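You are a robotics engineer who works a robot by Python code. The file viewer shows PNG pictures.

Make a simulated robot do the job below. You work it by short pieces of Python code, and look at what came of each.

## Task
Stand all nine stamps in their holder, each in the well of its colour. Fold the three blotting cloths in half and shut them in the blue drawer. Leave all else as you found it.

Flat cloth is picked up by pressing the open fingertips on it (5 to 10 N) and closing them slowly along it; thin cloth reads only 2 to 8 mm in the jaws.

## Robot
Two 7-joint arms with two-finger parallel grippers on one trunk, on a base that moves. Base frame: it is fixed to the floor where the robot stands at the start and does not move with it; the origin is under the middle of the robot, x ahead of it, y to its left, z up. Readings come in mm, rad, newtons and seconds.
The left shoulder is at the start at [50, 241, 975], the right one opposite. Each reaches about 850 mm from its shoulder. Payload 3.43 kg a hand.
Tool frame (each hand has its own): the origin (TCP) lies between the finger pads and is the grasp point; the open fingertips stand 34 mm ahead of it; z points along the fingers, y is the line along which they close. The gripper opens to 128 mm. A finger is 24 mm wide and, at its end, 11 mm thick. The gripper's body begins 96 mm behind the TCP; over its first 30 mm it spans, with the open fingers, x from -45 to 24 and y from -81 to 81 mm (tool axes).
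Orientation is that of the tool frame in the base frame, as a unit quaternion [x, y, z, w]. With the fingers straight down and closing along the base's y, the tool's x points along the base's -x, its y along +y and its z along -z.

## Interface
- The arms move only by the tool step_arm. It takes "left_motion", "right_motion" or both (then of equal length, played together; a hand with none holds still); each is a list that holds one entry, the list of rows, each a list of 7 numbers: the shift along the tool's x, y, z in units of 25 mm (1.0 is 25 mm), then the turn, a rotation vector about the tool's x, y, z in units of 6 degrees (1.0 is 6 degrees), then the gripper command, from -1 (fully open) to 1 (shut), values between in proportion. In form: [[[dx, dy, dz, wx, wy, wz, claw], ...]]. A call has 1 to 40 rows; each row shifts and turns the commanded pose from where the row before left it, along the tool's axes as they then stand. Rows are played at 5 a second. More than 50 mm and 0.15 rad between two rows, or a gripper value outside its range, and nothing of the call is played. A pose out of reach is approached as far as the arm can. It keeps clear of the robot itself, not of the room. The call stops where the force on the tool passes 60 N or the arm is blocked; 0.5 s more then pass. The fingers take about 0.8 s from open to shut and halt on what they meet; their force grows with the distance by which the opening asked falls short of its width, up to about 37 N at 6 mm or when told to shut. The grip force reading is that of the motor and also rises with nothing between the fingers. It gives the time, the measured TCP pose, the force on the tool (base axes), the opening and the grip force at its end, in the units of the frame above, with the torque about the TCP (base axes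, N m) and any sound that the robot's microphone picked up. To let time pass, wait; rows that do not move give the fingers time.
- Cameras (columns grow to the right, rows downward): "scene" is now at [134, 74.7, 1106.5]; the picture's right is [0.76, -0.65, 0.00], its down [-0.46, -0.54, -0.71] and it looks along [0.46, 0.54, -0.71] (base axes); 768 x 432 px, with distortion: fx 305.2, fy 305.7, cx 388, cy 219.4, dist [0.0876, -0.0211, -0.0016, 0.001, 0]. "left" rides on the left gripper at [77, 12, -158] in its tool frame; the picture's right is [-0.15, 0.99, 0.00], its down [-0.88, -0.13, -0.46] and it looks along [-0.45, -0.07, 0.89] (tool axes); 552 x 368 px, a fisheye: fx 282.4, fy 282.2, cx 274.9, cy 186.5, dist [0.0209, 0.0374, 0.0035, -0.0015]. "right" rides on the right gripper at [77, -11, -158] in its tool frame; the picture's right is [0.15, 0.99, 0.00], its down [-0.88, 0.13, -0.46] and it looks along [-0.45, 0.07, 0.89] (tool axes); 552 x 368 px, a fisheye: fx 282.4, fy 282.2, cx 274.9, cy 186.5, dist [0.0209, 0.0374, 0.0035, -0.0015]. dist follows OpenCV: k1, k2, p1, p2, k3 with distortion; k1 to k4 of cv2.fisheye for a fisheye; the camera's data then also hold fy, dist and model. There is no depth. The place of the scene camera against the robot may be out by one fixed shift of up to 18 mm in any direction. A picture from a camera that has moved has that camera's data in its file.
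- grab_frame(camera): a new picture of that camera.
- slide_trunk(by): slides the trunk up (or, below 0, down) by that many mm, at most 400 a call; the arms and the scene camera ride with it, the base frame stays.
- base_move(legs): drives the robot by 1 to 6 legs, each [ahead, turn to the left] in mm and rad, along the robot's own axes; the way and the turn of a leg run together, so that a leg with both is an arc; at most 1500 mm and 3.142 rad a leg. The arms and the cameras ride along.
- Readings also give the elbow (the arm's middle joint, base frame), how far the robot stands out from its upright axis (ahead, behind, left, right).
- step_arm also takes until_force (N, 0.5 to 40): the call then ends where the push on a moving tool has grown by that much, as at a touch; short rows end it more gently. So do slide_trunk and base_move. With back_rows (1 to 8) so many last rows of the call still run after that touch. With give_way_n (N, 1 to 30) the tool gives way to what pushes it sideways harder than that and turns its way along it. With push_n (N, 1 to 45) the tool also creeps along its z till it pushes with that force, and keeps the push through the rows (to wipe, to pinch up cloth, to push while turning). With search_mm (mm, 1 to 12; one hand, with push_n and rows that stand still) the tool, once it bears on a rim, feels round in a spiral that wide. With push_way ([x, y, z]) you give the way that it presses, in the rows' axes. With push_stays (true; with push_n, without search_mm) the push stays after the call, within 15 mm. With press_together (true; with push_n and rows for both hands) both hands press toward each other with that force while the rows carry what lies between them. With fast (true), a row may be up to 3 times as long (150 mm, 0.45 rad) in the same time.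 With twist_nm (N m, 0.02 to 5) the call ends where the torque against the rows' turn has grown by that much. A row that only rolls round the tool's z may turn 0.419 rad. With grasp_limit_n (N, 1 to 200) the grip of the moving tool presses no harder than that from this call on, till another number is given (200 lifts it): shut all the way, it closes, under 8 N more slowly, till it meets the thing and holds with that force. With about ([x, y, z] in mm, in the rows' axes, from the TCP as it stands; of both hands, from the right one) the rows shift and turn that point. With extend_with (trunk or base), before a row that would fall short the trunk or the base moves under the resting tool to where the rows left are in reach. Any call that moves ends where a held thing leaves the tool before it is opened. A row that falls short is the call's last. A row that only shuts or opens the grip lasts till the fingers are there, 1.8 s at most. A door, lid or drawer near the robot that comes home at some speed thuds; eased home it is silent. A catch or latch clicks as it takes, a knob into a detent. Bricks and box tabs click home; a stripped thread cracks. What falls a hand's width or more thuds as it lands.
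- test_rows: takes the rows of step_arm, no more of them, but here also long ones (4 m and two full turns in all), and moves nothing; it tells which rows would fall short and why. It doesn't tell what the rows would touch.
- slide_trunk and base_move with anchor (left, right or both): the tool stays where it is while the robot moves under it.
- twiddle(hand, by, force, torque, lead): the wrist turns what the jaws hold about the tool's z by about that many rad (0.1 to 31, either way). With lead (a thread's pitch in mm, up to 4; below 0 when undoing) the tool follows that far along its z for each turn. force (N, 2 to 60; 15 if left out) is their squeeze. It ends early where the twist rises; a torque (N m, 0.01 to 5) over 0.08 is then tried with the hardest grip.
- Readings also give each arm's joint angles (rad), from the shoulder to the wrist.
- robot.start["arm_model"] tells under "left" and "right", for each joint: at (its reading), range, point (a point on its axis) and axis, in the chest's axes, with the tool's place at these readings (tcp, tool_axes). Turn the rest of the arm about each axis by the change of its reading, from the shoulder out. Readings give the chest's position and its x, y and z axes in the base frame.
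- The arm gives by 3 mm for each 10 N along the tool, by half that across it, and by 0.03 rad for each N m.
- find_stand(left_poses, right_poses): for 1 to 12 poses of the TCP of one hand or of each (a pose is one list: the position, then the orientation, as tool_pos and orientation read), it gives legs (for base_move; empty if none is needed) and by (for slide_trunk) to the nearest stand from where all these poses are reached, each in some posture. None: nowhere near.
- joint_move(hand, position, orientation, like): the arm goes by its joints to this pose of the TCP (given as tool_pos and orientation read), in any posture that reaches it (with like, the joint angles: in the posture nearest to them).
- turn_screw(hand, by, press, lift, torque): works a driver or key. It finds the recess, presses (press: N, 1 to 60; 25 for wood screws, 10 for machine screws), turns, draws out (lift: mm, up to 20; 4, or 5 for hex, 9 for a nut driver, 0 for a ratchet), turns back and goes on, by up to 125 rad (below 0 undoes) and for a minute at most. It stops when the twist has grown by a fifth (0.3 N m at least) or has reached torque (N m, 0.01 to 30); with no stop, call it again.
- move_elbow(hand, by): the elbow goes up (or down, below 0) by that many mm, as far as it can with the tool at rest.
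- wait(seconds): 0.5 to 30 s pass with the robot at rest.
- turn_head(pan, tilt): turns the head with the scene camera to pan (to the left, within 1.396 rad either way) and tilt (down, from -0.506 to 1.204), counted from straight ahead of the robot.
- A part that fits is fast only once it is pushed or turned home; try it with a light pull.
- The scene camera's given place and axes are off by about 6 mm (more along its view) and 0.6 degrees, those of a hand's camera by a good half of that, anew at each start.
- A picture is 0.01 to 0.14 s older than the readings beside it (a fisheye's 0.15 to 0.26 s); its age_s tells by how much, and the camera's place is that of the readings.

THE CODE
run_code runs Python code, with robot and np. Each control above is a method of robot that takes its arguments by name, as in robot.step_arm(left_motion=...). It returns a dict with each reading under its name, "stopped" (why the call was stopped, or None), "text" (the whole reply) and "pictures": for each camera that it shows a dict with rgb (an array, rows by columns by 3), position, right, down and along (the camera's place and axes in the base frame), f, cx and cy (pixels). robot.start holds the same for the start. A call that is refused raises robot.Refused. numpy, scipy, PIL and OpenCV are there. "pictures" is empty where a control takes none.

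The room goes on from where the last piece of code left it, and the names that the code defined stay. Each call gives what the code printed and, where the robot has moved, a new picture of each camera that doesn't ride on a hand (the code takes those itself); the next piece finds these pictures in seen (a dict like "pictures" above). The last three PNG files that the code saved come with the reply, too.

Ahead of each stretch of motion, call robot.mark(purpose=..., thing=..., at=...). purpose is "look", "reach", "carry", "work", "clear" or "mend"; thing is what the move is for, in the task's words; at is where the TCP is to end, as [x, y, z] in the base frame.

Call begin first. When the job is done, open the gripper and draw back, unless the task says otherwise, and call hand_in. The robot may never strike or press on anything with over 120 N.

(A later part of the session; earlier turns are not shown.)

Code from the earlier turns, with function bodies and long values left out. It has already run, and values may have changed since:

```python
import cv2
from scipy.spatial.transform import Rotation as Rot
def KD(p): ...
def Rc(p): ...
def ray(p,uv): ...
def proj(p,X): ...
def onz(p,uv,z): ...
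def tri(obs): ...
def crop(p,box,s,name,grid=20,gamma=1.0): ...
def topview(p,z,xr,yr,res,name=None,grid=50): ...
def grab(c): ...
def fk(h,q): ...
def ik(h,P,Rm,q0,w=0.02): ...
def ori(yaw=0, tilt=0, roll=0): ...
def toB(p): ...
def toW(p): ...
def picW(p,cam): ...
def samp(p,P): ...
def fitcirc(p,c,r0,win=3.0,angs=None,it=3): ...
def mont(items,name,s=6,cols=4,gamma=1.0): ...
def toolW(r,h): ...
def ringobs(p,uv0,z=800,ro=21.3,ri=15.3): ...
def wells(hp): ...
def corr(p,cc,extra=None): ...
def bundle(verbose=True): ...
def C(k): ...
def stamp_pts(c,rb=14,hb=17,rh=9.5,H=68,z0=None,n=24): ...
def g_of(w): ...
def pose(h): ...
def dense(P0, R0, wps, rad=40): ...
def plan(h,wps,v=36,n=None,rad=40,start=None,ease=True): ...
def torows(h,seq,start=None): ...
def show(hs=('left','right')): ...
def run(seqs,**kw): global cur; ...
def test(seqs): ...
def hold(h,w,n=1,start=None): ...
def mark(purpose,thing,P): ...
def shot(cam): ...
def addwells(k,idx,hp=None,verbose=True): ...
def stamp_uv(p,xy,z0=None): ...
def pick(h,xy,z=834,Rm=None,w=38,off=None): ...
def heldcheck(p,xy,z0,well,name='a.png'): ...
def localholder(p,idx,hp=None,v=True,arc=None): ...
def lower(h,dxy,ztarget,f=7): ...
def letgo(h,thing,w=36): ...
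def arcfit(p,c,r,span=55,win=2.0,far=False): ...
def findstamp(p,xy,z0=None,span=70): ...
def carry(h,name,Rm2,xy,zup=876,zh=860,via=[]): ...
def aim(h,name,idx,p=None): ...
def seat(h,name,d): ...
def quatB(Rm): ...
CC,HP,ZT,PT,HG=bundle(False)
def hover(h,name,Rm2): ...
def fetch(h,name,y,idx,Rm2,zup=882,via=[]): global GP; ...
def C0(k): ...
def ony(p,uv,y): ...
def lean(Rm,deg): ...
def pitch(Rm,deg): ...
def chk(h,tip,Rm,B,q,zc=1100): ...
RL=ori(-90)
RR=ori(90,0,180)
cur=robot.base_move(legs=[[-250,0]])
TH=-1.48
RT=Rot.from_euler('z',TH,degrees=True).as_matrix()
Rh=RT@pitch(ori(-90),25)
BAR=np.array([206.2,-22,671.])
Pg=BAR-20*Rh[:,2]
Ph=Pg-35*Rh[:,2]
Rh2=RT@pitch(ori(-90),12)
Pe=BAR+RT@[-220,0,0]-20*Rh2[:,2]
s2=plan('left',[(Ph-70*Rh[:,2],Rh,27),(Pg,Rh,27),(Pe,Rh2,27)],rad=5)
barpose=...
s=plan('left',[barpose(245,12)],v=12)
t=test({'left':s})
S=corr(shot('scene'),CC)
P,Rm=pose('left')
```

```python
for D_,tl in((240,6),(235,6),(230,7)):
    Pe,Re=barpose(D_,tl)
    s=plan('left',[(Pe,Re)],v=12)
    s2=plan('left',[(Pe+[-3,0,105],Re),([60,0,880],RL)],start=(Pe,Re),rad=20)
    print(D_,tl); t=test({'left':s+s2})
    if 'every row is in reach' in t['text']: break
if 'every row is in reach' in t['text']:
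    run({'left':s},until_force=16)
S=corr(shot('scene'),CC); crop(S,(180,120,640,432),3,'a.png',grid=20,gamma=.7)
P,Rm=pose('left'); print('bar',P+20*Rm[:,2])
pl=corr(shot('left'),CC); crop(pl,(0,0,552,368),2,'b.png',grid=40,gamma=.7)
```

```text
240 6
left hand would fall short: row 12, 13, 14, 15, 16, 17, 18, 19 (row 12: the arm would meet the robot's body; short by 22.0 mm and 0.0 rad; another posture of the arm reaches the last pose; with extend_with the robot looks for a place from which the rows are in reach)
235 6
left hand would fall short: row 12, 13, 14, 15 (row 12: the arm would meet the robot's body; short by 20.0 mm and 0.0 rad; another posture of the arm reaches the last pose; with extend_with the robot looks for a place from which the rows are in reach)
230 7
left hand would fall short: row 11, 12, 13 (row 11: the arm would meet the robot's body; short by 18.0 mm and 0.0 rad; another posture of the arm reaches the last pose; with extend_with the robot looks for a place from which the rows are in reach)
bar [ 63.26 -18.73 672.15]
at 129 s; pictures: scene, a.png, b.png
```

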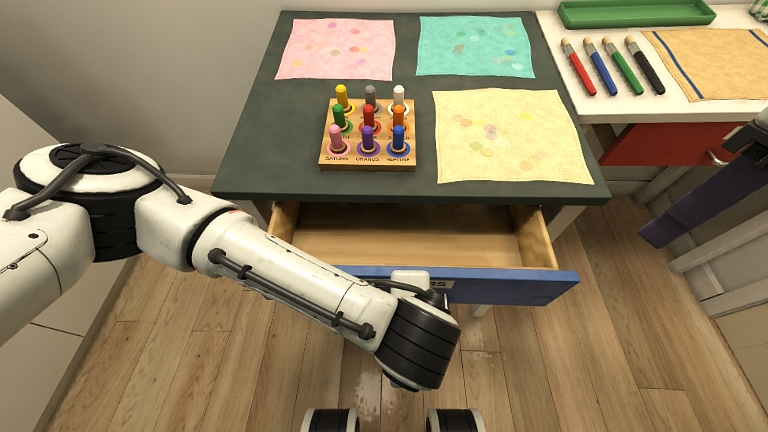

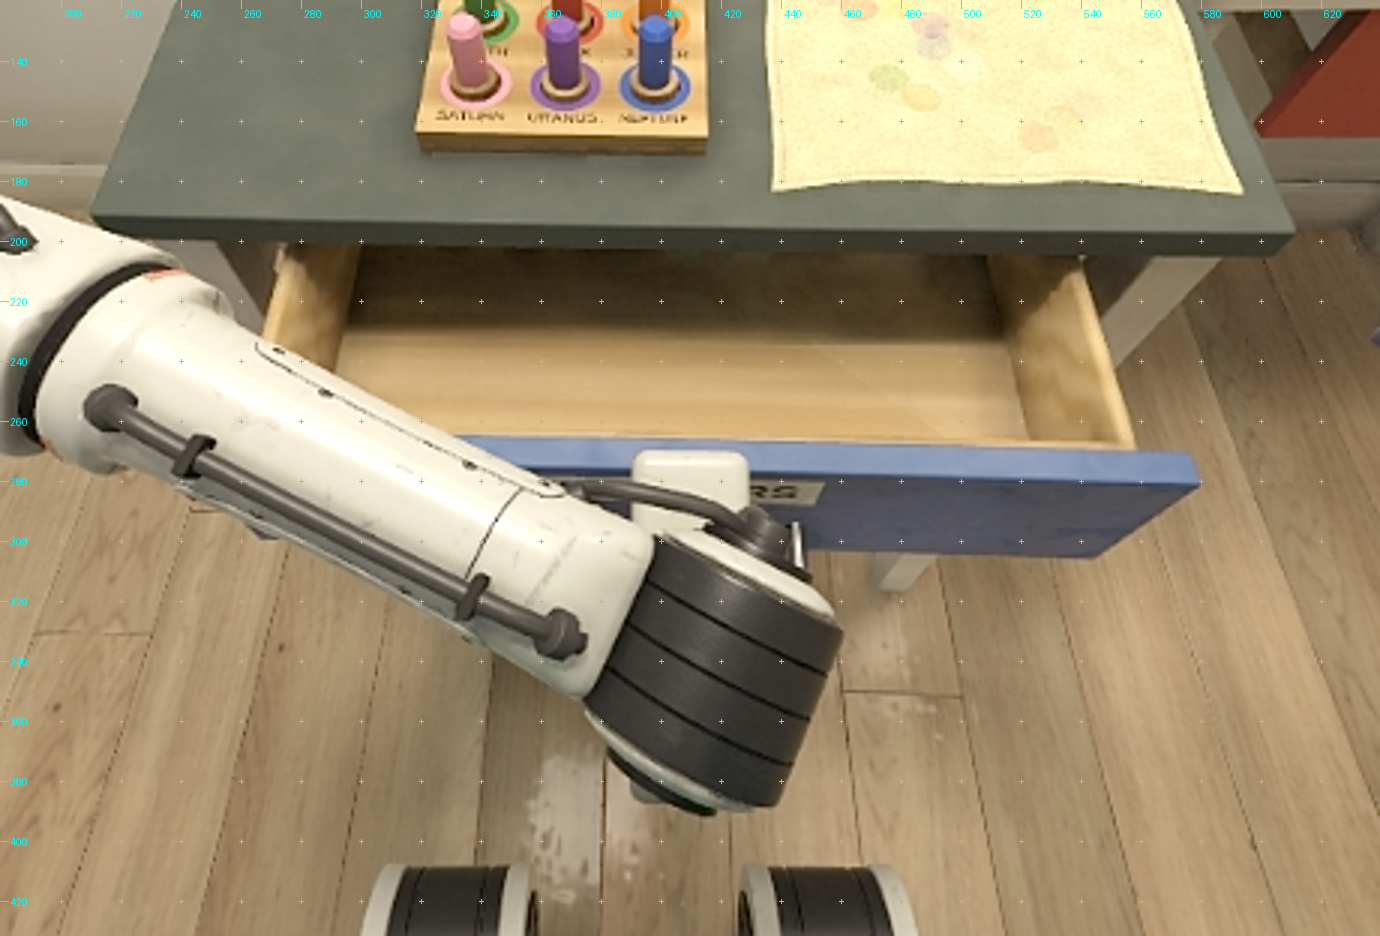

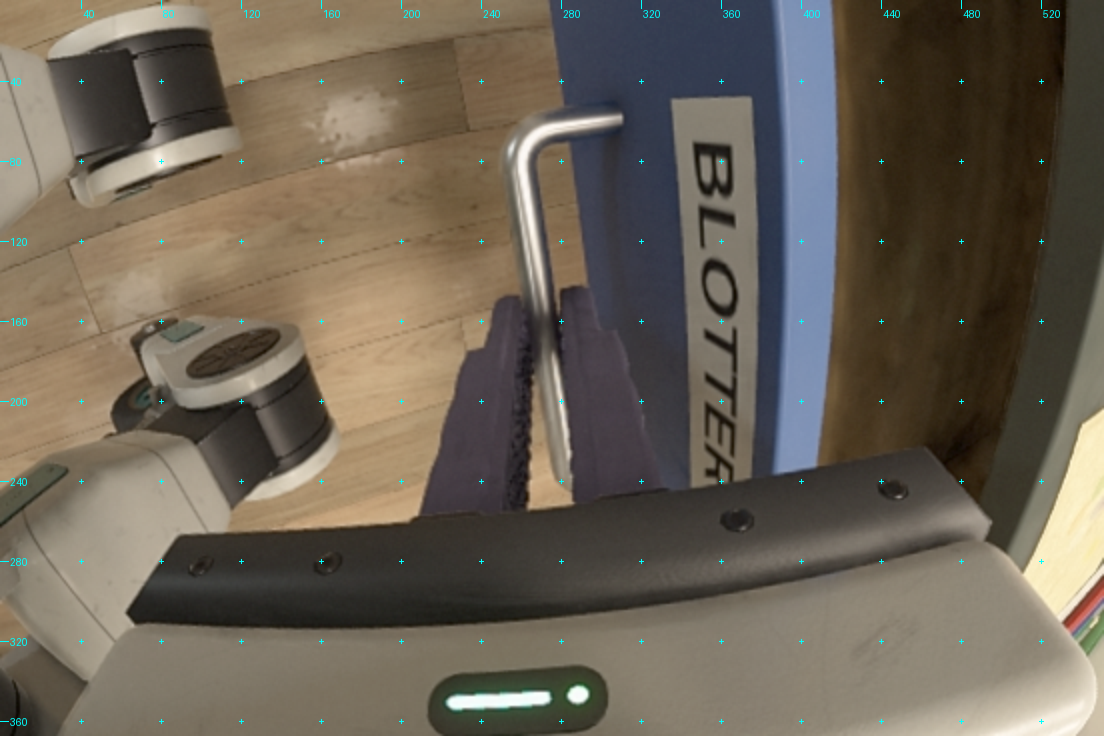

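```python
def ok(seqs,v=True):
    t=robot.test_rows(**{h+'_motion':[torows(h,s)] for h,s in seqs.items()})['text']
    if v: print(t[:230])
    return 'every row is in reach' in t
for D_,tl in((235,5),(225,5),(215,5)):
    Pe,Re=barpose(D_,tl)
    s=plan('left',[(Pe,Re)],v=12)
    for ln,dy in((0,0),(-20,10),(-35,0),(-45,0),(-30,60)):
        R1=lean(Re,ln); tip=Pe+34*Re[:,2]
        s2=plan('left',[(Pe+[-1,0,28],Re),(tip+[-2,dy,104]-34*R1[:,2],R1),(np.array([90,dy,830])-34*lean(RL,ln)[:,2],lean(RL,ln))],start=(Pe,Re),rad=12)
        print(D_,tl,ln,dy,len(s),end=' '); ok({'left':s+s2})
```

```text
235 5 0 0 10 left hand would fall short: row 12, 13, 14 (row 12: the arm would meet the robot's body; short by 24.0 mm and 0.0 rad; another posture of the arm reaches the last pose; with extend_with the robot looks for a place from which the r
235 5 -20 10 10 left hand would fall short: row 12, 13, 14, 15 (row 12: the arm would meet the robot's body; short by 20.0 mm and 0.017 rad; another posture of the arm reaches the last pose; with extend_with the robot looks for a place from which
235 5 -35 0 10 left hand would fall short: row 12, 13, 14, 15, 16 (row 12: the arm would meet the robot's body; short by 19.0 mm and 0.035 rad; another posture of the arm reaches the last pose; with extend_with the robot looks for a place from w
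235 5 -45 0 10 left hand would fall short: row 12, 13, 14, 15, 16, 17, 18 (row 12: the arm would meet the robot's body; short by 17.0 mm and 0.035 rad; another posture of the arm reaches the last pose; with extend_with the robot looks for a plac
235 5 -30 60 10 left hand would fall short: row 12, 13, 14, 15, 16 (row 12: the arm would meet the robot's body; short by 19.0 mm and 0.035 rad; another posture of the arm reaches the last pose; with extend_with the robot looks for a place from w
225 5 0 0 9 every row is in reach
225 5 -20 10 9 every row is in reach
225 5 -35 0 9 left hand would fall short: row 15 (row 15: joint 4 at its end (1 is at the shoulder); short by 7.0 mm and 0.052 rad; another posture of the arm reaches the last pose; with extend_with the robot looks for a place from which the ro
225 5 -45 0 9 left hand would fall short: row 16 (row 16: joint 4 at its end (1 is at the shoulder); short by 10.0 mm and 0.087 rad; another posture of the arm reaches the last pose; with extend_with the robot looks for a place from which the r
225 5 -30 60 9 left hand would fall short: row 14, 15 (row 14: joint 4 at its end (1 is at the shoulder); short by 12.0 mm and 0.052 rad; another posture of the arm reaches the last pose; with extend_with the robot looks for a place from which t
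215 5 0 0 8 every row is in reach
215 5 -20 10 8 every row is in reach
215 5 -35 0 8 every row is in reach
215 5 -45 0 8 every row is in reach
215 5 -30 60 8 left hand would fall short: row 13 (row 13: joint 4 at its end (1 is at the shoulder); short by 15.0 mm and 0.07 rad; another posture of the arm reaches the last pose; with extend_with the robot looks for a place from which the ro
at 129 s; pictures: scene
```

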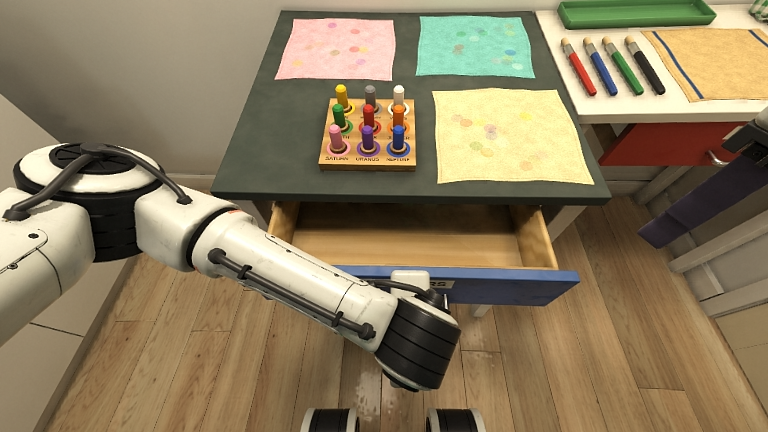

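```python
Pe,Re=barpose(225,5)
run({'left':plan('left',[(Pe,Re)],v=12)},until_force=16)
P,Rm=pose('left'); print('bar',P+20*Rm[:,2])
pl=corr(shot('left'),CC); crop(pl,(0,0,552,368),2,'b.png',grid=40,gamma=.7)
```

```text
t 132.8 stopped None chest [-246.33   -0.46 1098.3 ]
left [-20.55 -16.8  693.7 ] z [ 0.09 -0.01 -1.  ] F [12.84 -7.86  0.6 ] w 11.5 37.6 q [ 1.08  0.13 -1.84  2.08  0.9  -1.58  0.44] elb [ 74.29 261.43 948.  ]
  > left joints allow a turn about the tool's z of: [3.491, -0.698]
bar [-18.72 -16.96 673.78]
at 133 s; pictures: scene, b.png
```

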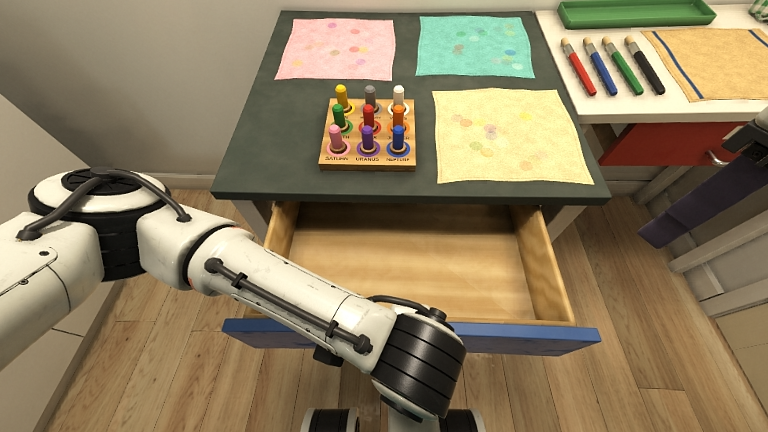

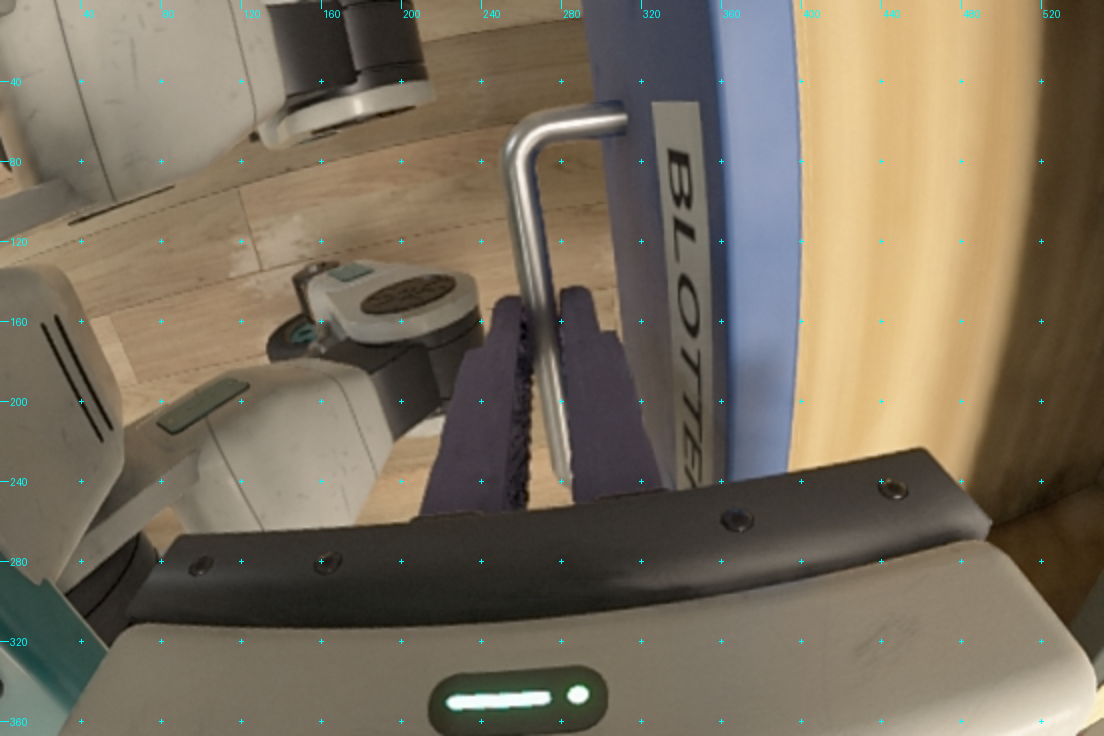

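```python
P,Rm=pose('left')
mark('clear','blue drawer',P+[0,0,105]); run({'left':hold('left',23,1)})
P,Rm=pose('left')
RLc=RT@RL; RRc=RT@RR
FW=128.
YL=np.array([388.3,-113]); YR=np.array([383.,-320])
wl=[(P+[-1,0,28],Rm,23),(P+[-2,0,112],Rm,23),([60,-30,850],RLc,30),([YL[0]-FW,YL[1],868],RLc,56)]
wr=[([YR[0]-FW,YR[1],868],RRc,56)]
sl=plan('left',wl,rad=16,v=32); ss={'left':sl,'right':plan('right',wr,n=len(sl))}
if ok(ss):
    mark('reach','yellow blotting cloth',np.r_[YL,812]); run(ss)
    S=corr(shot('scene'),CC); crop(S,(180,120,640,432),3,'a.png',grid=20,gamma=.7); SD=S
```

```text
t 134.0 stopped None chest [-246.86   -0.11 1098.2 ]
left [-21.5  -16.86 693.7 ] z [ 0.09 -0.01 -1.  ] F [ 1.04 -0.37  0.4 ] w 22.8 0.0 q [ 1.08  0.13 -1.84  2.08  0.9  -1.58  0.44] elb [ 74.29 261.43 948.  ]
  > left joints allow a turn about the tool's z of: [3.665, -0.873]
every row is in reach
t 137.6 stopped None chest [-246.74   -0.04 1097.8 ]
left [ 252.93 -116.81  857.1 ] z [-0.03  0.01 -1.  ] F [-1.86 -1.59 -0.1 ] w 54.9 0.1 q [ 1.5  -0.31 -1.44  0.75  1.42 -1.65 -0.57] elb [  91.71  128.87 1079.  ]
right [ 255.83 -320.09  867.9 ] z [-0.  0. -1.] F [-0.87 -0.19  0.3 ] w 54.9 0.1 q [ 1.54  0.94 -1.51  1.57 -1.58  1.61 -0.92] elb [   1.62 -479.93 1093.  ]
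  > left joints allow a turn about the tool's z of: [2.443, -1.222]
  > right joints allow a turn about the tool's z of: [3.84, -2.094]
at 138 s; pictures: scene, a.png
```

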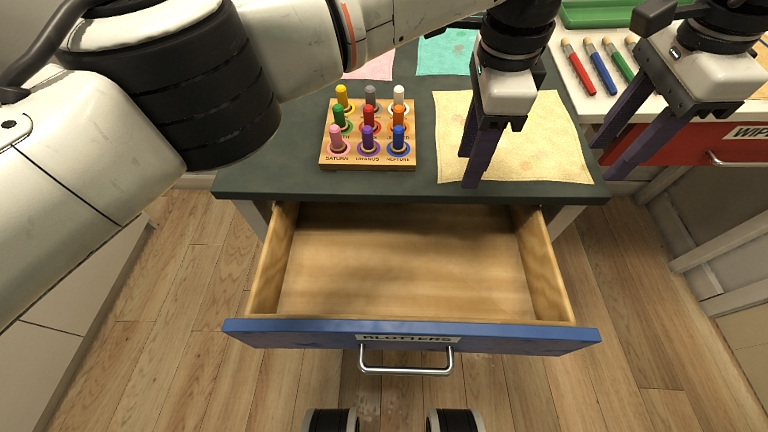

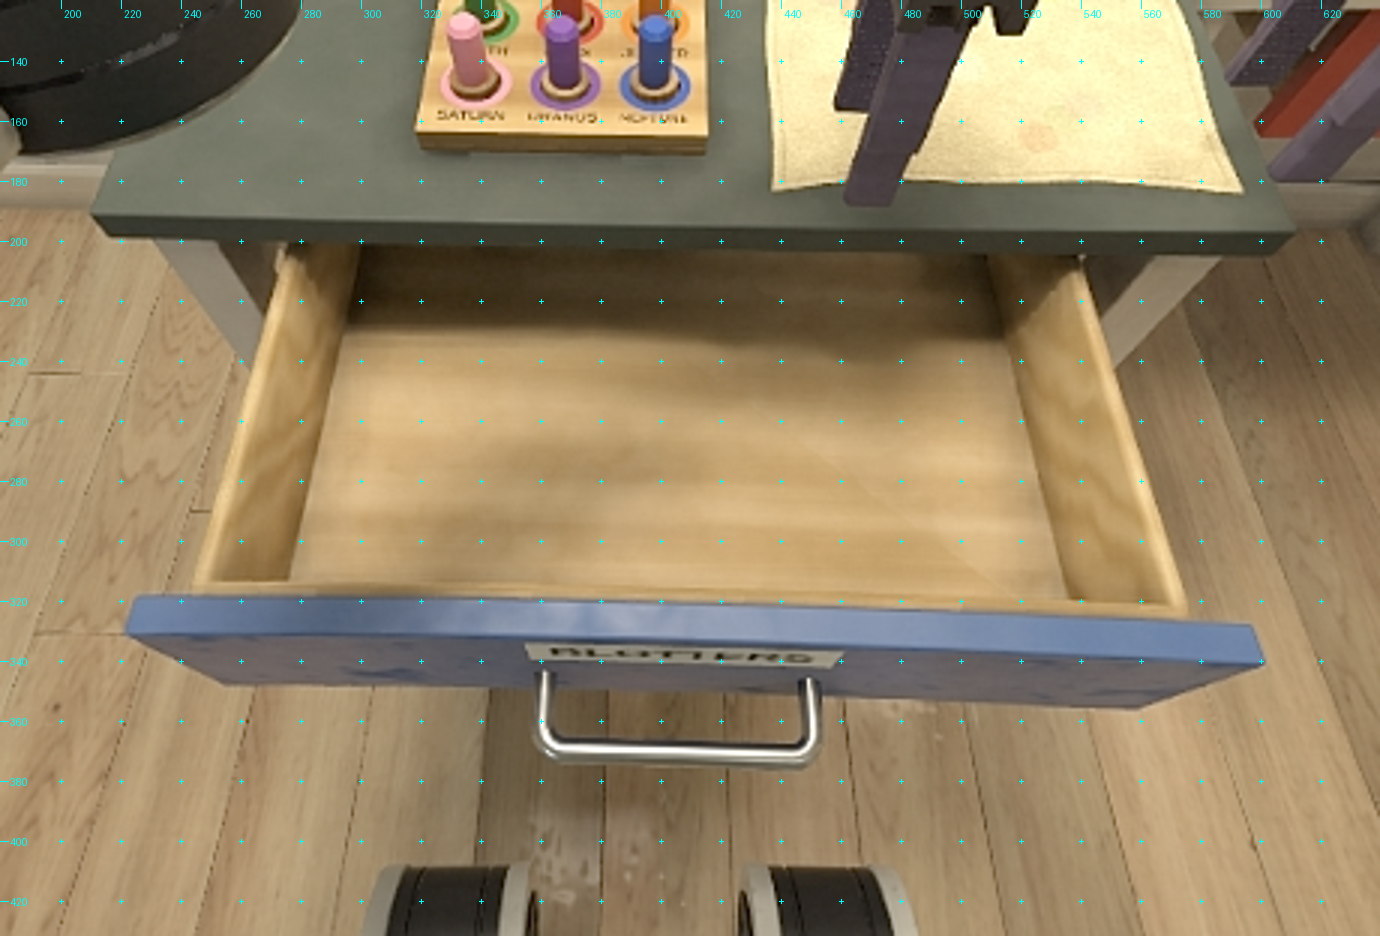

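```python
print('front top',onz(S,[(221.5,331),(601.5,341),(225,318),(596.5,328)],748))
a=onz(S,[(249,313),(568,321),(276.5,205),(537,208)],738); print('inner top',a)
for uv,y_ in (((276,313),a[0,1]),((534.5,319),a[1,1]),((296,222),a[2,1]),((512.5,225),a[3,1])): print('floor',ony(S,uv,y_))
print('bar',onz(S,[(365,369),(446,371)],671))
cur=robot.base_move(legs=[[128,0]]); show(); 
S=corr(shot('scene'),CC); pl=corr(shot('left'),CC); pr=corr(shot('right'),CC)
crop(pl,(0,0,552,368),2,'a.png',grid=40); crop(pr,(0,0,552,368),2,'b.png',grid=40)
```

```text
front top [[  24.35  238.82  748.  ]
 [  11.81 -276.19  748.  ]
 [  41.74  239.35  748.  ]
 [  28.34 -276.17  748.  ]]
inner top [[  50.83  212.44  738.  ]
 [  39.49 -247.36  738.  ]
 [ 244.17  211.08  738.  ]
 [ 235.06 -256.9   738.  ]]
floor [ 80.51 212.44 630.7 ]
floor [  67.75 -247.36  638.51]
floor [279.42 211.08 623.67]
floor [ 265.03 -256.9   631.23]
bar [[-16.54  44.63 671.  ]
 [-19.02 -78.99 671.  ]]
t 143.1 stopped None chest [-120.5   -0.3 1097.7]
left [ 378.97 -118.25  857.8 ] z [-0.02  0.02 -1.  ] F [-0.3  -1.57 -0.7 ] w 54.9 0.0 q [ 1.5  -0.3  -1.44  0.76  1.42 -1.65 -0.57] elb [ 219.78  128.87 1079.  ]
right [ 381.26 -321.47  868.4 ] z [ 0.  0. -1.] F [-1.49  1.42  0.8 ] w 54.9 0.1 q [ 1.54  0.94 -1.51  1.57 -1.59  1.61 -0.92] elb [ 127.34 -481.4  1093.  ]
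  > the trunk leant on something, up to 13 N
at 143 s; pictures: scene, a.png, b.png
```

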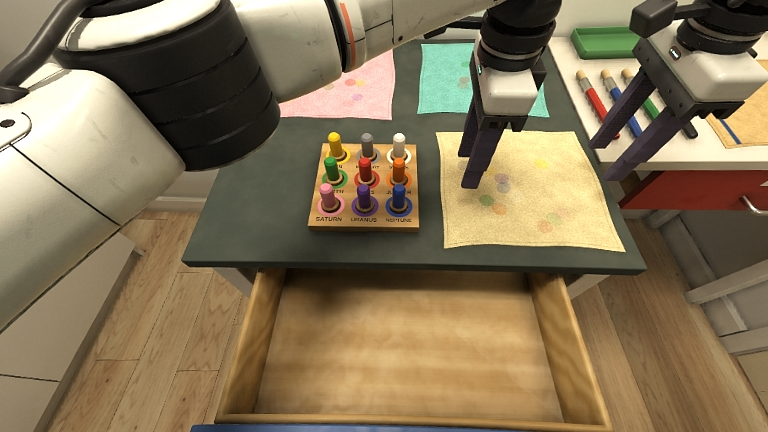

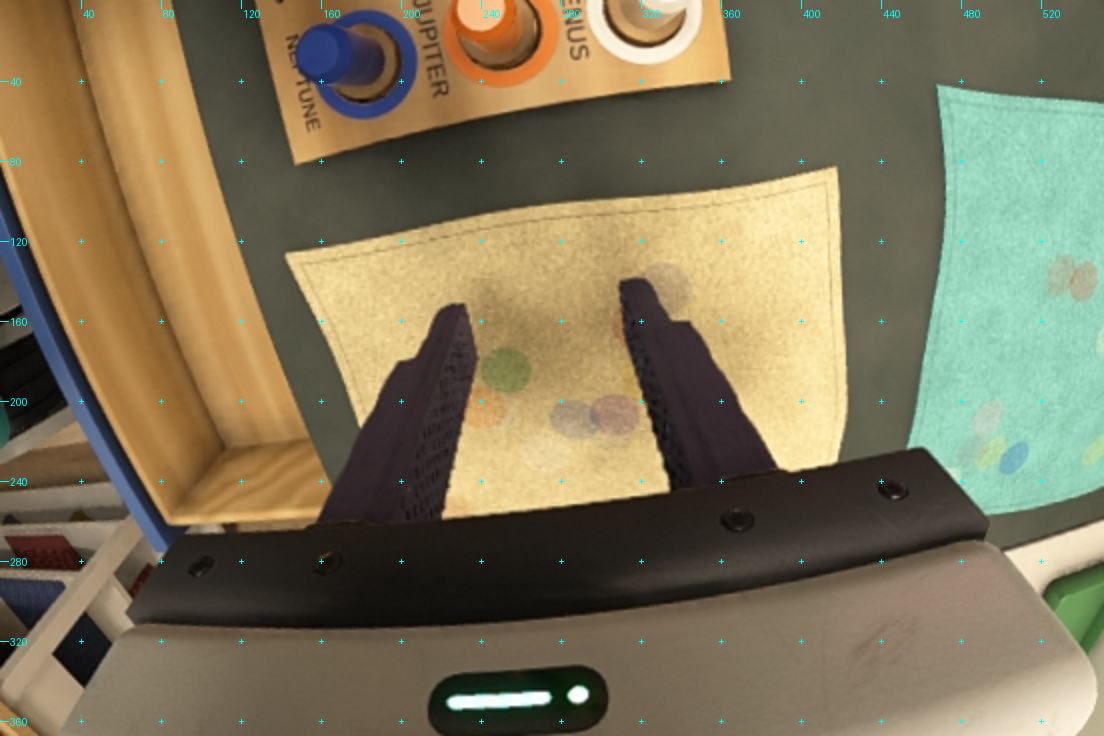

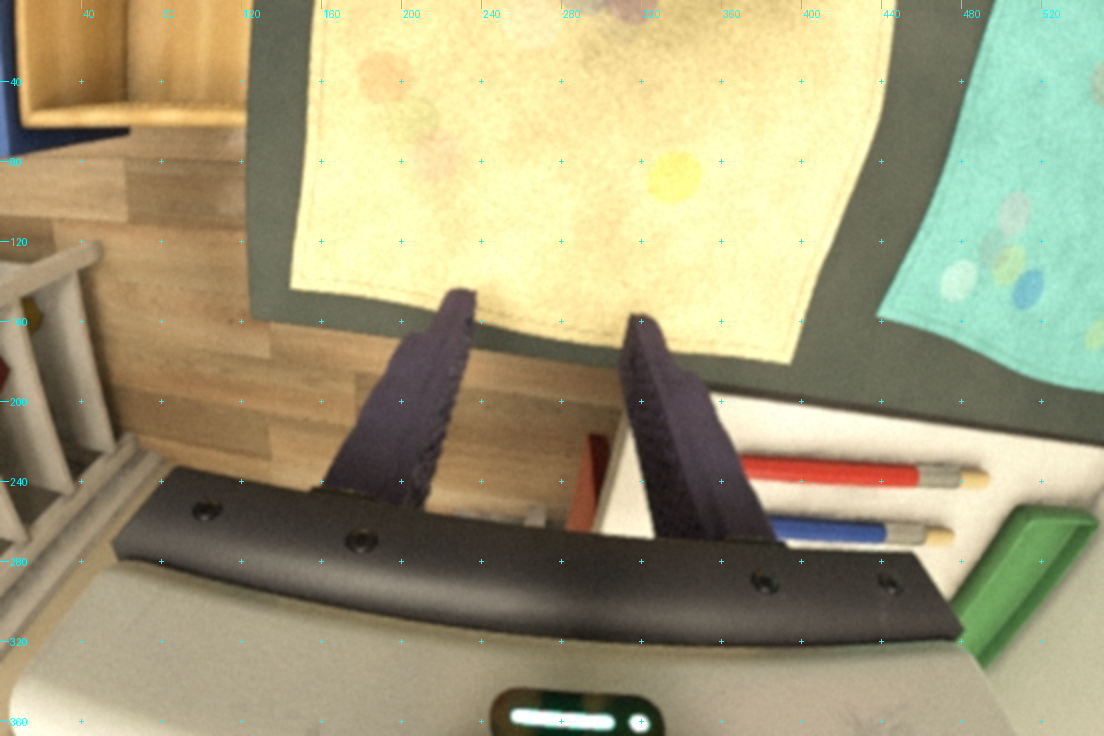

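```python
print(cur['text'])
print('front top inner edge',onz(S,[(192,425),(400,427)],748),'inner corner',onz(S,[(226,413),(600,423)],738))
crop(S,(170,330,640,432),3,'a.png',grid=20,gamma=.7)
print('table edge check',proj(S,PT['NL']),proj(S,PT['NR']))
crop(S,(160,230,680,300),3,'b.png',grid=20,gamma=.7)
print('right cam', onz(pr,[(16,52)],738), onz(pr,[(3.5,78)],748))
```

```text
clock: 143.1
left_tool_pos: [605.9, 378.5, 857.8]
left_orientation: [0.633, 0.774, -0.004, -0.013]
left_contact_force: [0.1, -1.6, -0.7]
left_wrist_torque: [0.36, 0.1, -0.34]
left_width: 54.9
left_gripper_force: 0.0
left_joint angles: [1.499, -0.304, -1.436, 0.757, 1.422, -1.653, -0.567]
left_elbow: [390.0, 578.0, 1079.0]
right_tool_pos: [658.9, 182.3, 868.4]
right_orientation: [0.623, 0.783, 0.001, -0.001]
right_contact_force: [-1.8, 1.0, 0.8]
right_wrist_torque: [-0.53, -0.39, -0.12]
right_width: 54.9
right_gripper_force: 0.1
right_joint angles: [1.539, 0.944, -1.508, 1.573, -1.587, 1.609, -0.92]
right_elbow: [453.0, -36.0, 1093.0]
the trunk leant on something, up to 13 N
trunk travel left (down, up): [-269.0, 132.0]
robot x, y, heading: [94.3, 365.7, 0.252]
stands out: [570.0, 280.0, 300.0, 540.0]
chest position: [92.8, 367.9, 1097.7]
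chest axes: [[0.9686, 0.2487, 0.0008], [-0.2487, 0.9686, 0.0002], [-0.0007, -0.0003, 1.0]]
head pan, tilt: [0.002, 0.998]
front top inner edge [[ 47.35 239.42 748.  ]
 [ 40.34  -5.5  748.  ]] inner corner [[  57.93  208.11  738.  ]
 [  47.92 -244.92  738.  ]]
table edge check [180.81 261.13] [648.31 269.82]
right cam [  47.66 -245.36  738.  ] [  29.98 -276.24  748.  ]
at 143 s; pictures: a.png, b.png
```

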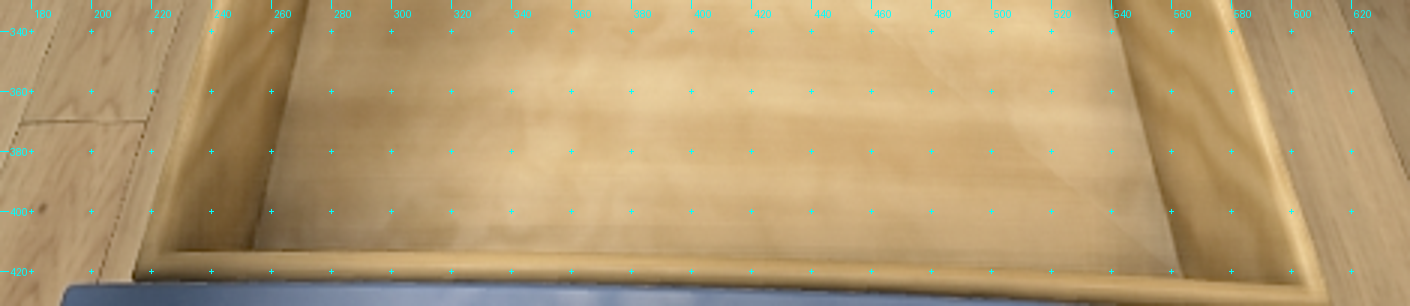

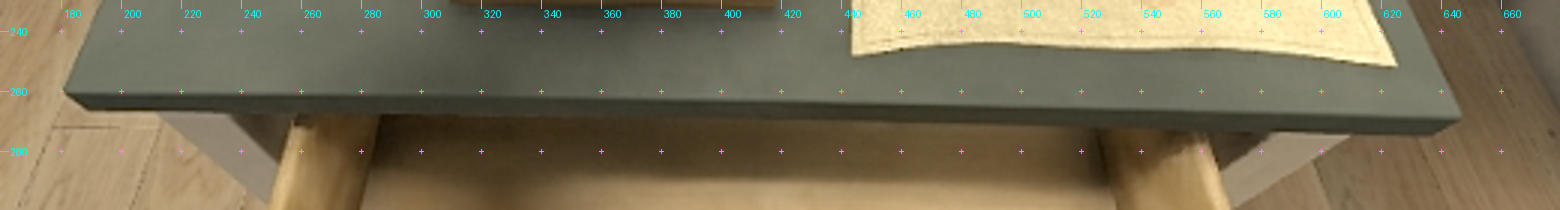

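```python
mark('mend','blue drawer',pose('left')[0])
cur=robot.base_move(legs=[[-18,0]],anchor='both'); show()
S=corr(shot('scene'),CC); pl=corr(shot('left'),CC); pr=corr(shot('right'),CC)
def clothmask(a,name):
    hsv=cv2.cvtColor(a,cv2.COLOR_RGB2HSV).astype(int); r_,g_,b_=[a[...,i].astype(int) for i in range(3)]
    return hsv[...,2]>150
tl=topview(pl,778.5,(220,560),(-260,-40),0.5,'a.png',grid=20); tr=topview(pr,778.5,(220,560),(-380,-160),0.5,'b.png',grid=20)
```

```text
t 143.8 stopped None chest [-120.86   -0.1  1097.8 ]
left [ 380.02 -118.21  857.7 ] z [-0.02  0.01 -1.  ] F [-0.84 -2.06 -0.9 ] w 54.9 0.0 q [ 1.5  -0.31 -1.44  0.74  1.42 -1.65 -0.58] elb [ 218.31  127.18 1080.  ]
right [ 382.43 -321.36  868.3 ] z [-0.  0. -1.] F [-2.68  1.21  0.  ] w 54.9 0.0 q [ 1.54  0.94 -1.51  1.56 -1.59  1.61 -0.92] elb [ 127.59 -480.43 1093.  ]
  > the trunk leant on something, up to 13 N
  > cut short: leg 1
at 144 s; pictures: scene, a.png, b.png
```

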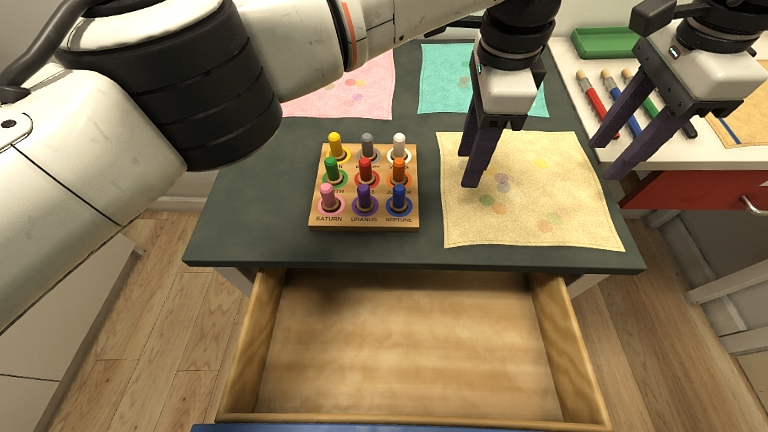

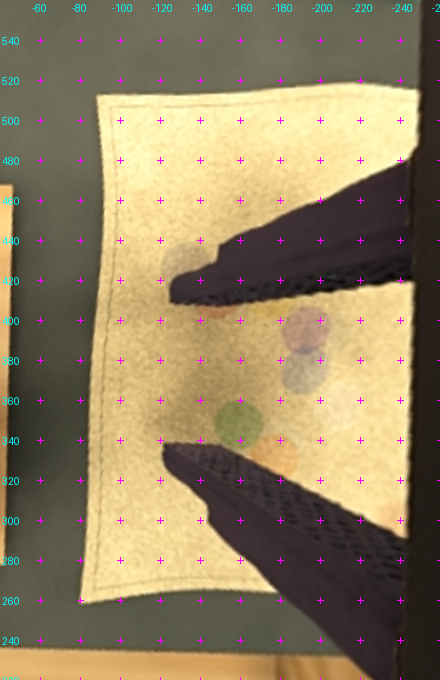

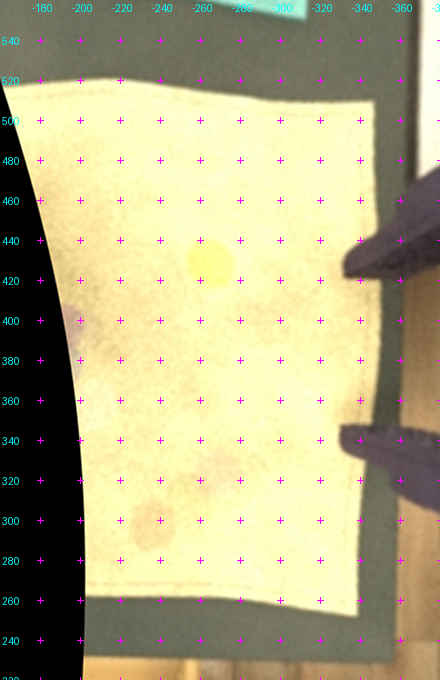

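```python
mark('mend','blue drawer',pose('left')[0]-[18,0,0])
cur=robot.base_move(legs=[[-18,0]]); show()
YL=np.array([387.6,-114]); YR=np.array([382.5,-320])
def tipP(xyz,Rm): return np.array(xyz,float)-34*Rm[:,2]
for ln in(0,-10,-15,-20):
    Rl_=lean(RLc,ln)
    print(ln,end=' '); ok({'left':plan('left',[(tipP([*YL,790],Rl_),Rl_),(tipP([*YL,776],Rl_),Rl_),(tipP([YL[0]-30,YL[1],915],Rl_),Rl_)],rad=1)})
```

```text
t 144.8 stopped None chest [-138.3    -0.04 1097.8 ]
left [ 362.77 -117.79  857.6 ] z [-0.02  0.01 -1.  ] F [-1.13 -1.98 -0.2 ] w 54.9 0.0 q [ 1.5  -0.31 -1.44  0.74  1.42 -1.65 -0.58] elb [ 200.85  127.56 1080.  ]
right [ 365.06 -321.42  868.5 ] z [-0.  0. -1.] F [-1.47  1.1   0.1 ] w 54.9 0.1 q [ 1.54  0.94 -1.51  1.56 -1.59  1.61 -0.92] elb [ 110.13 -480.05 1093.  ]
0 left hand would fall short: row 1, 2 (row 1: the arm would meet the robot's body; short by 8.0 mm and 0.0 rad; another posture of the arm reaches the last pose; with extend_with the robot looks for a place from which the rows are 
-10 every row is in reach
-15 every row is in reach
-20 every row is in reach
at 145 s; pictures: scene
```

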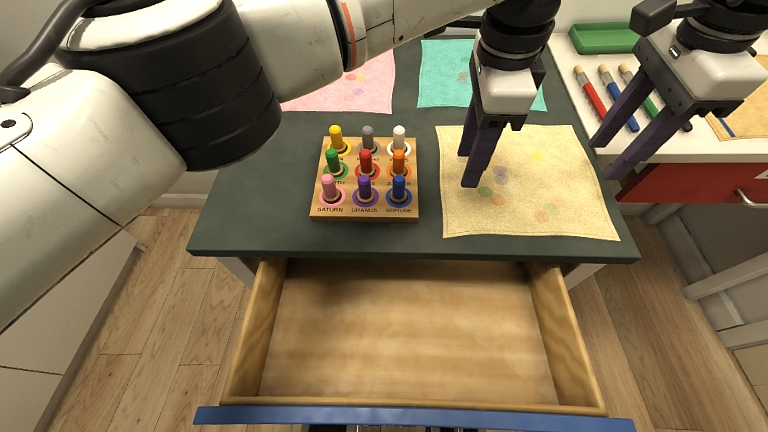

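```python
RLy=lean(RLc,-10); YL=np.array([387.6,-116])
def both(wl,wr,n=None,**kw):
    n=n or max(len(plan('left',wl,**kw)),len(plan('right',wr,**kw)))
    return {'left':plan('left',wl,n=n,**kw),'right':plan('right',wr,n=n,**kw)}
def tip(h):
    P,Rm=pose(h); return P+34*Rm[:,2]
ss=both([(tipP([*YL,800],RLy),RLy,56),(tipP([*YL,787],RLy),RLy,56)],[(tipP([*YR,798],RRc),RRc,56),(tipP([*YR,785],RRc),RRc,56)],v=22,rad=10)
if ok(ss):
    mark('reach','yellow blotting cloth',np.r_[YL,812]); run(ss); print(tip('left'),tip('right'))
    pl=corr(shot('left'),CC); pr=corr(shot('right'),CC)
    crop(pl,(100,40,460,280),3,'a.png',grid=40); crop(pr,(100,40,460,280),3,'b.png',grid=40)
```

```text
every row is in reach
t 146.2 stopped None chest [-138.08    0.01 1097.8 ]
left [ 387.89 -109.71  820.4 ] z [ 0.   -0.17 -0.98] F [ 0.02 -0.32  0.2 ] w 54.9 0.1 q [ 1.39 -0.15 -1.39  0.88  1.39 -1.46 -0.59] elb [ 211.16  175.5  1046.  ]
right [ 383.11 -320.3   819.  ] z [-0.  0. -1.] F [-1.27  1.46  1.4 ] w 54.9 0.0 q [ 1.46  0.88 -1.53  1.46 -1.64  1.51 -0.96] elb [ 122.35 -468.74 1074.  ]
  > left joints allow a turn about the tool's z of: [2.269, -3.665]
  > right joints allow a turn about the tool's z of: [3.84, -1.92]
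[ 388.02 -115.63  786.92] [ 383.07 -320.25  785.  ]
at 146 s; pictures: scene, a.png, b.png
```

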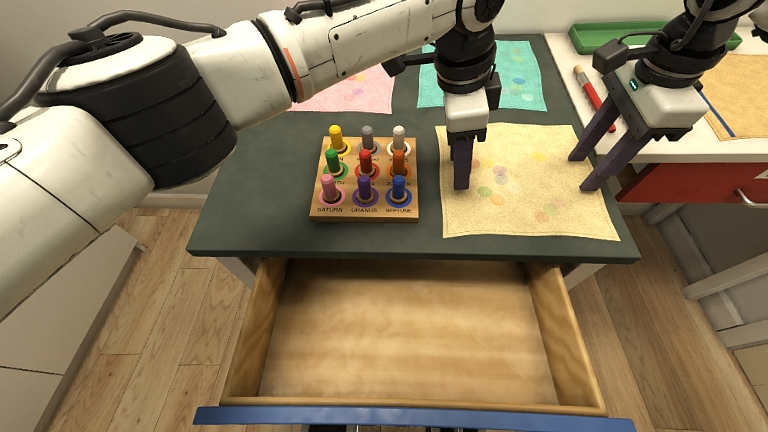

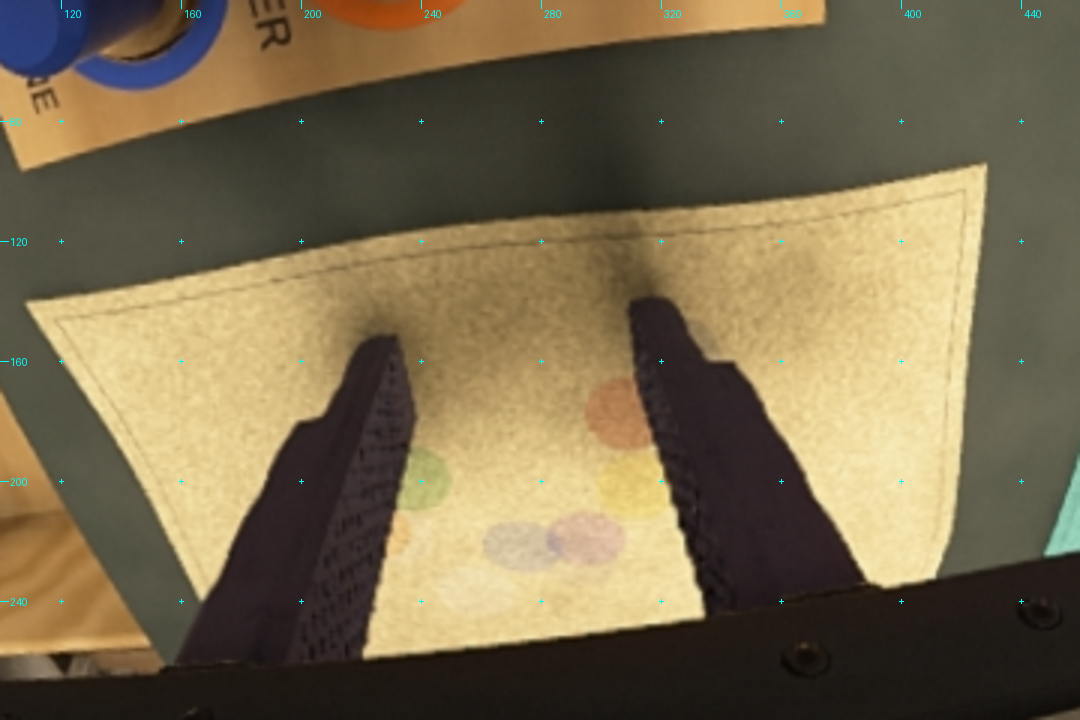

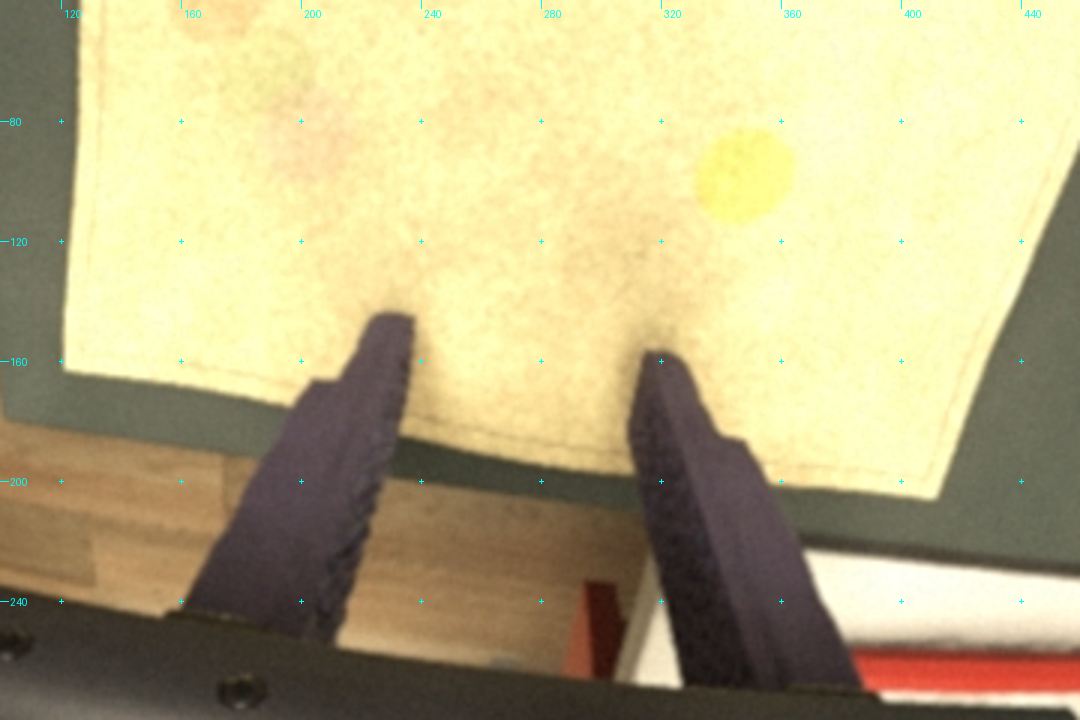

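```python
mark('work','yellow blotting cloth',pose('left')[0]-[0,0,8])
run({h:hold(h,56,3) for h in('left','right')},push_n=7,grasp_limit_n=200); print(tip('left'),tip('right'))
def pinch_rows(h,w0=56,n=9):
    P,Rm=pose(h); return [(P,Rm,g_of(w0))]+[(P,Rm,g_of(w)) for w in np.linspace(w0,0,n+1)[1:]]+[(P,Rm,1.0)]*2
fl=[cur[h+'_contact_force'][2] for h in('left','right')]
if min(fl)>3.5:
    run({h:pinch_rows(h) for h in('left','right')},push_n=7); print(tip('left'),tip('right'))
pl=corr(shot('left'),CC); pr=corr(shot('right'),CC); S=corr(shot('scene'),CC)
crop(pl,(100,40,460,280),3,'a.png',grid=40); crop(pr,(100,40,460,280),3,'b.png',grid=40); crop(S,(410,100,650,270),5,'c.png')
```

```text
t 147.0 stopped None chest [-138.78    0.08 1098.  ]
left [ 387.69 -110.9   816.6 ] z [ 0.   -0.17 -0.98] F [1.39 0.57 6.6 ] w 54.9 0.1 q [ 1.38 -0.16 -1.4   0.87  1.39 -1.46 -0.6 ] elb [ 210.41  172.6  1044.  ]
right [ 383.07 -320.08  815.8 ] z [ 0.  0. -1.] F [-2.6  -1.29  4.2 ] w 54.9 0.1 q [ 1.45  0.88 -1.53  1.46 -1.64  1.5  -0.96] elb [ 122.6  -467.78 1073.  ]
  > left joints allow a turn about the tool's z of: [2.269, -3.665]
  > right joints allow a turn about the tool's z of: [3.84, -1.92]
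[ 387.72 -116.81  783.12] [ 383.08 -319.99  781.8 ]
t 148.8 stopped stopped in row 3 (right hand): the held thing left the tool; the commanded pose is now the measured one chest [-138.49    0.01 1097.6 ]
left [ 387.22 -111.5   816.6 ] z [-0.   -0.17 -0.98] F [0.29 0.34 2.8 ] w 41.6 0.7 q [ 1.38 -0.16 -1.39  0.86  1.39 -1.46 -0.6 ] elb [ 210.16  171.63 1044.  ]
right [ 382.97 -319.64  815.8 ] z [-0. -0. -1.] F [-3.56  0.61  3.9 ] w 41.6 0.4 q [ 1.45  0.88 -1.54  1.46 -1.64  1.51 -0.96] elb [ 122.6  -467.78 1073.  ]
  > left joints allow a turn about the tool's z of: [2.269, -3.665]
  > right joints allow a turn about the tool's z of: [3.84, -1.92]
  > stopped in row 3 (right hand): the held thing left the tool; the commanded pose is now the measured one
[ 387.22 -117.36  783.11] [ 382.92 -319.68  781.8 ]
at 149 s; pictures: scene, a.png, b.png, c.png
```

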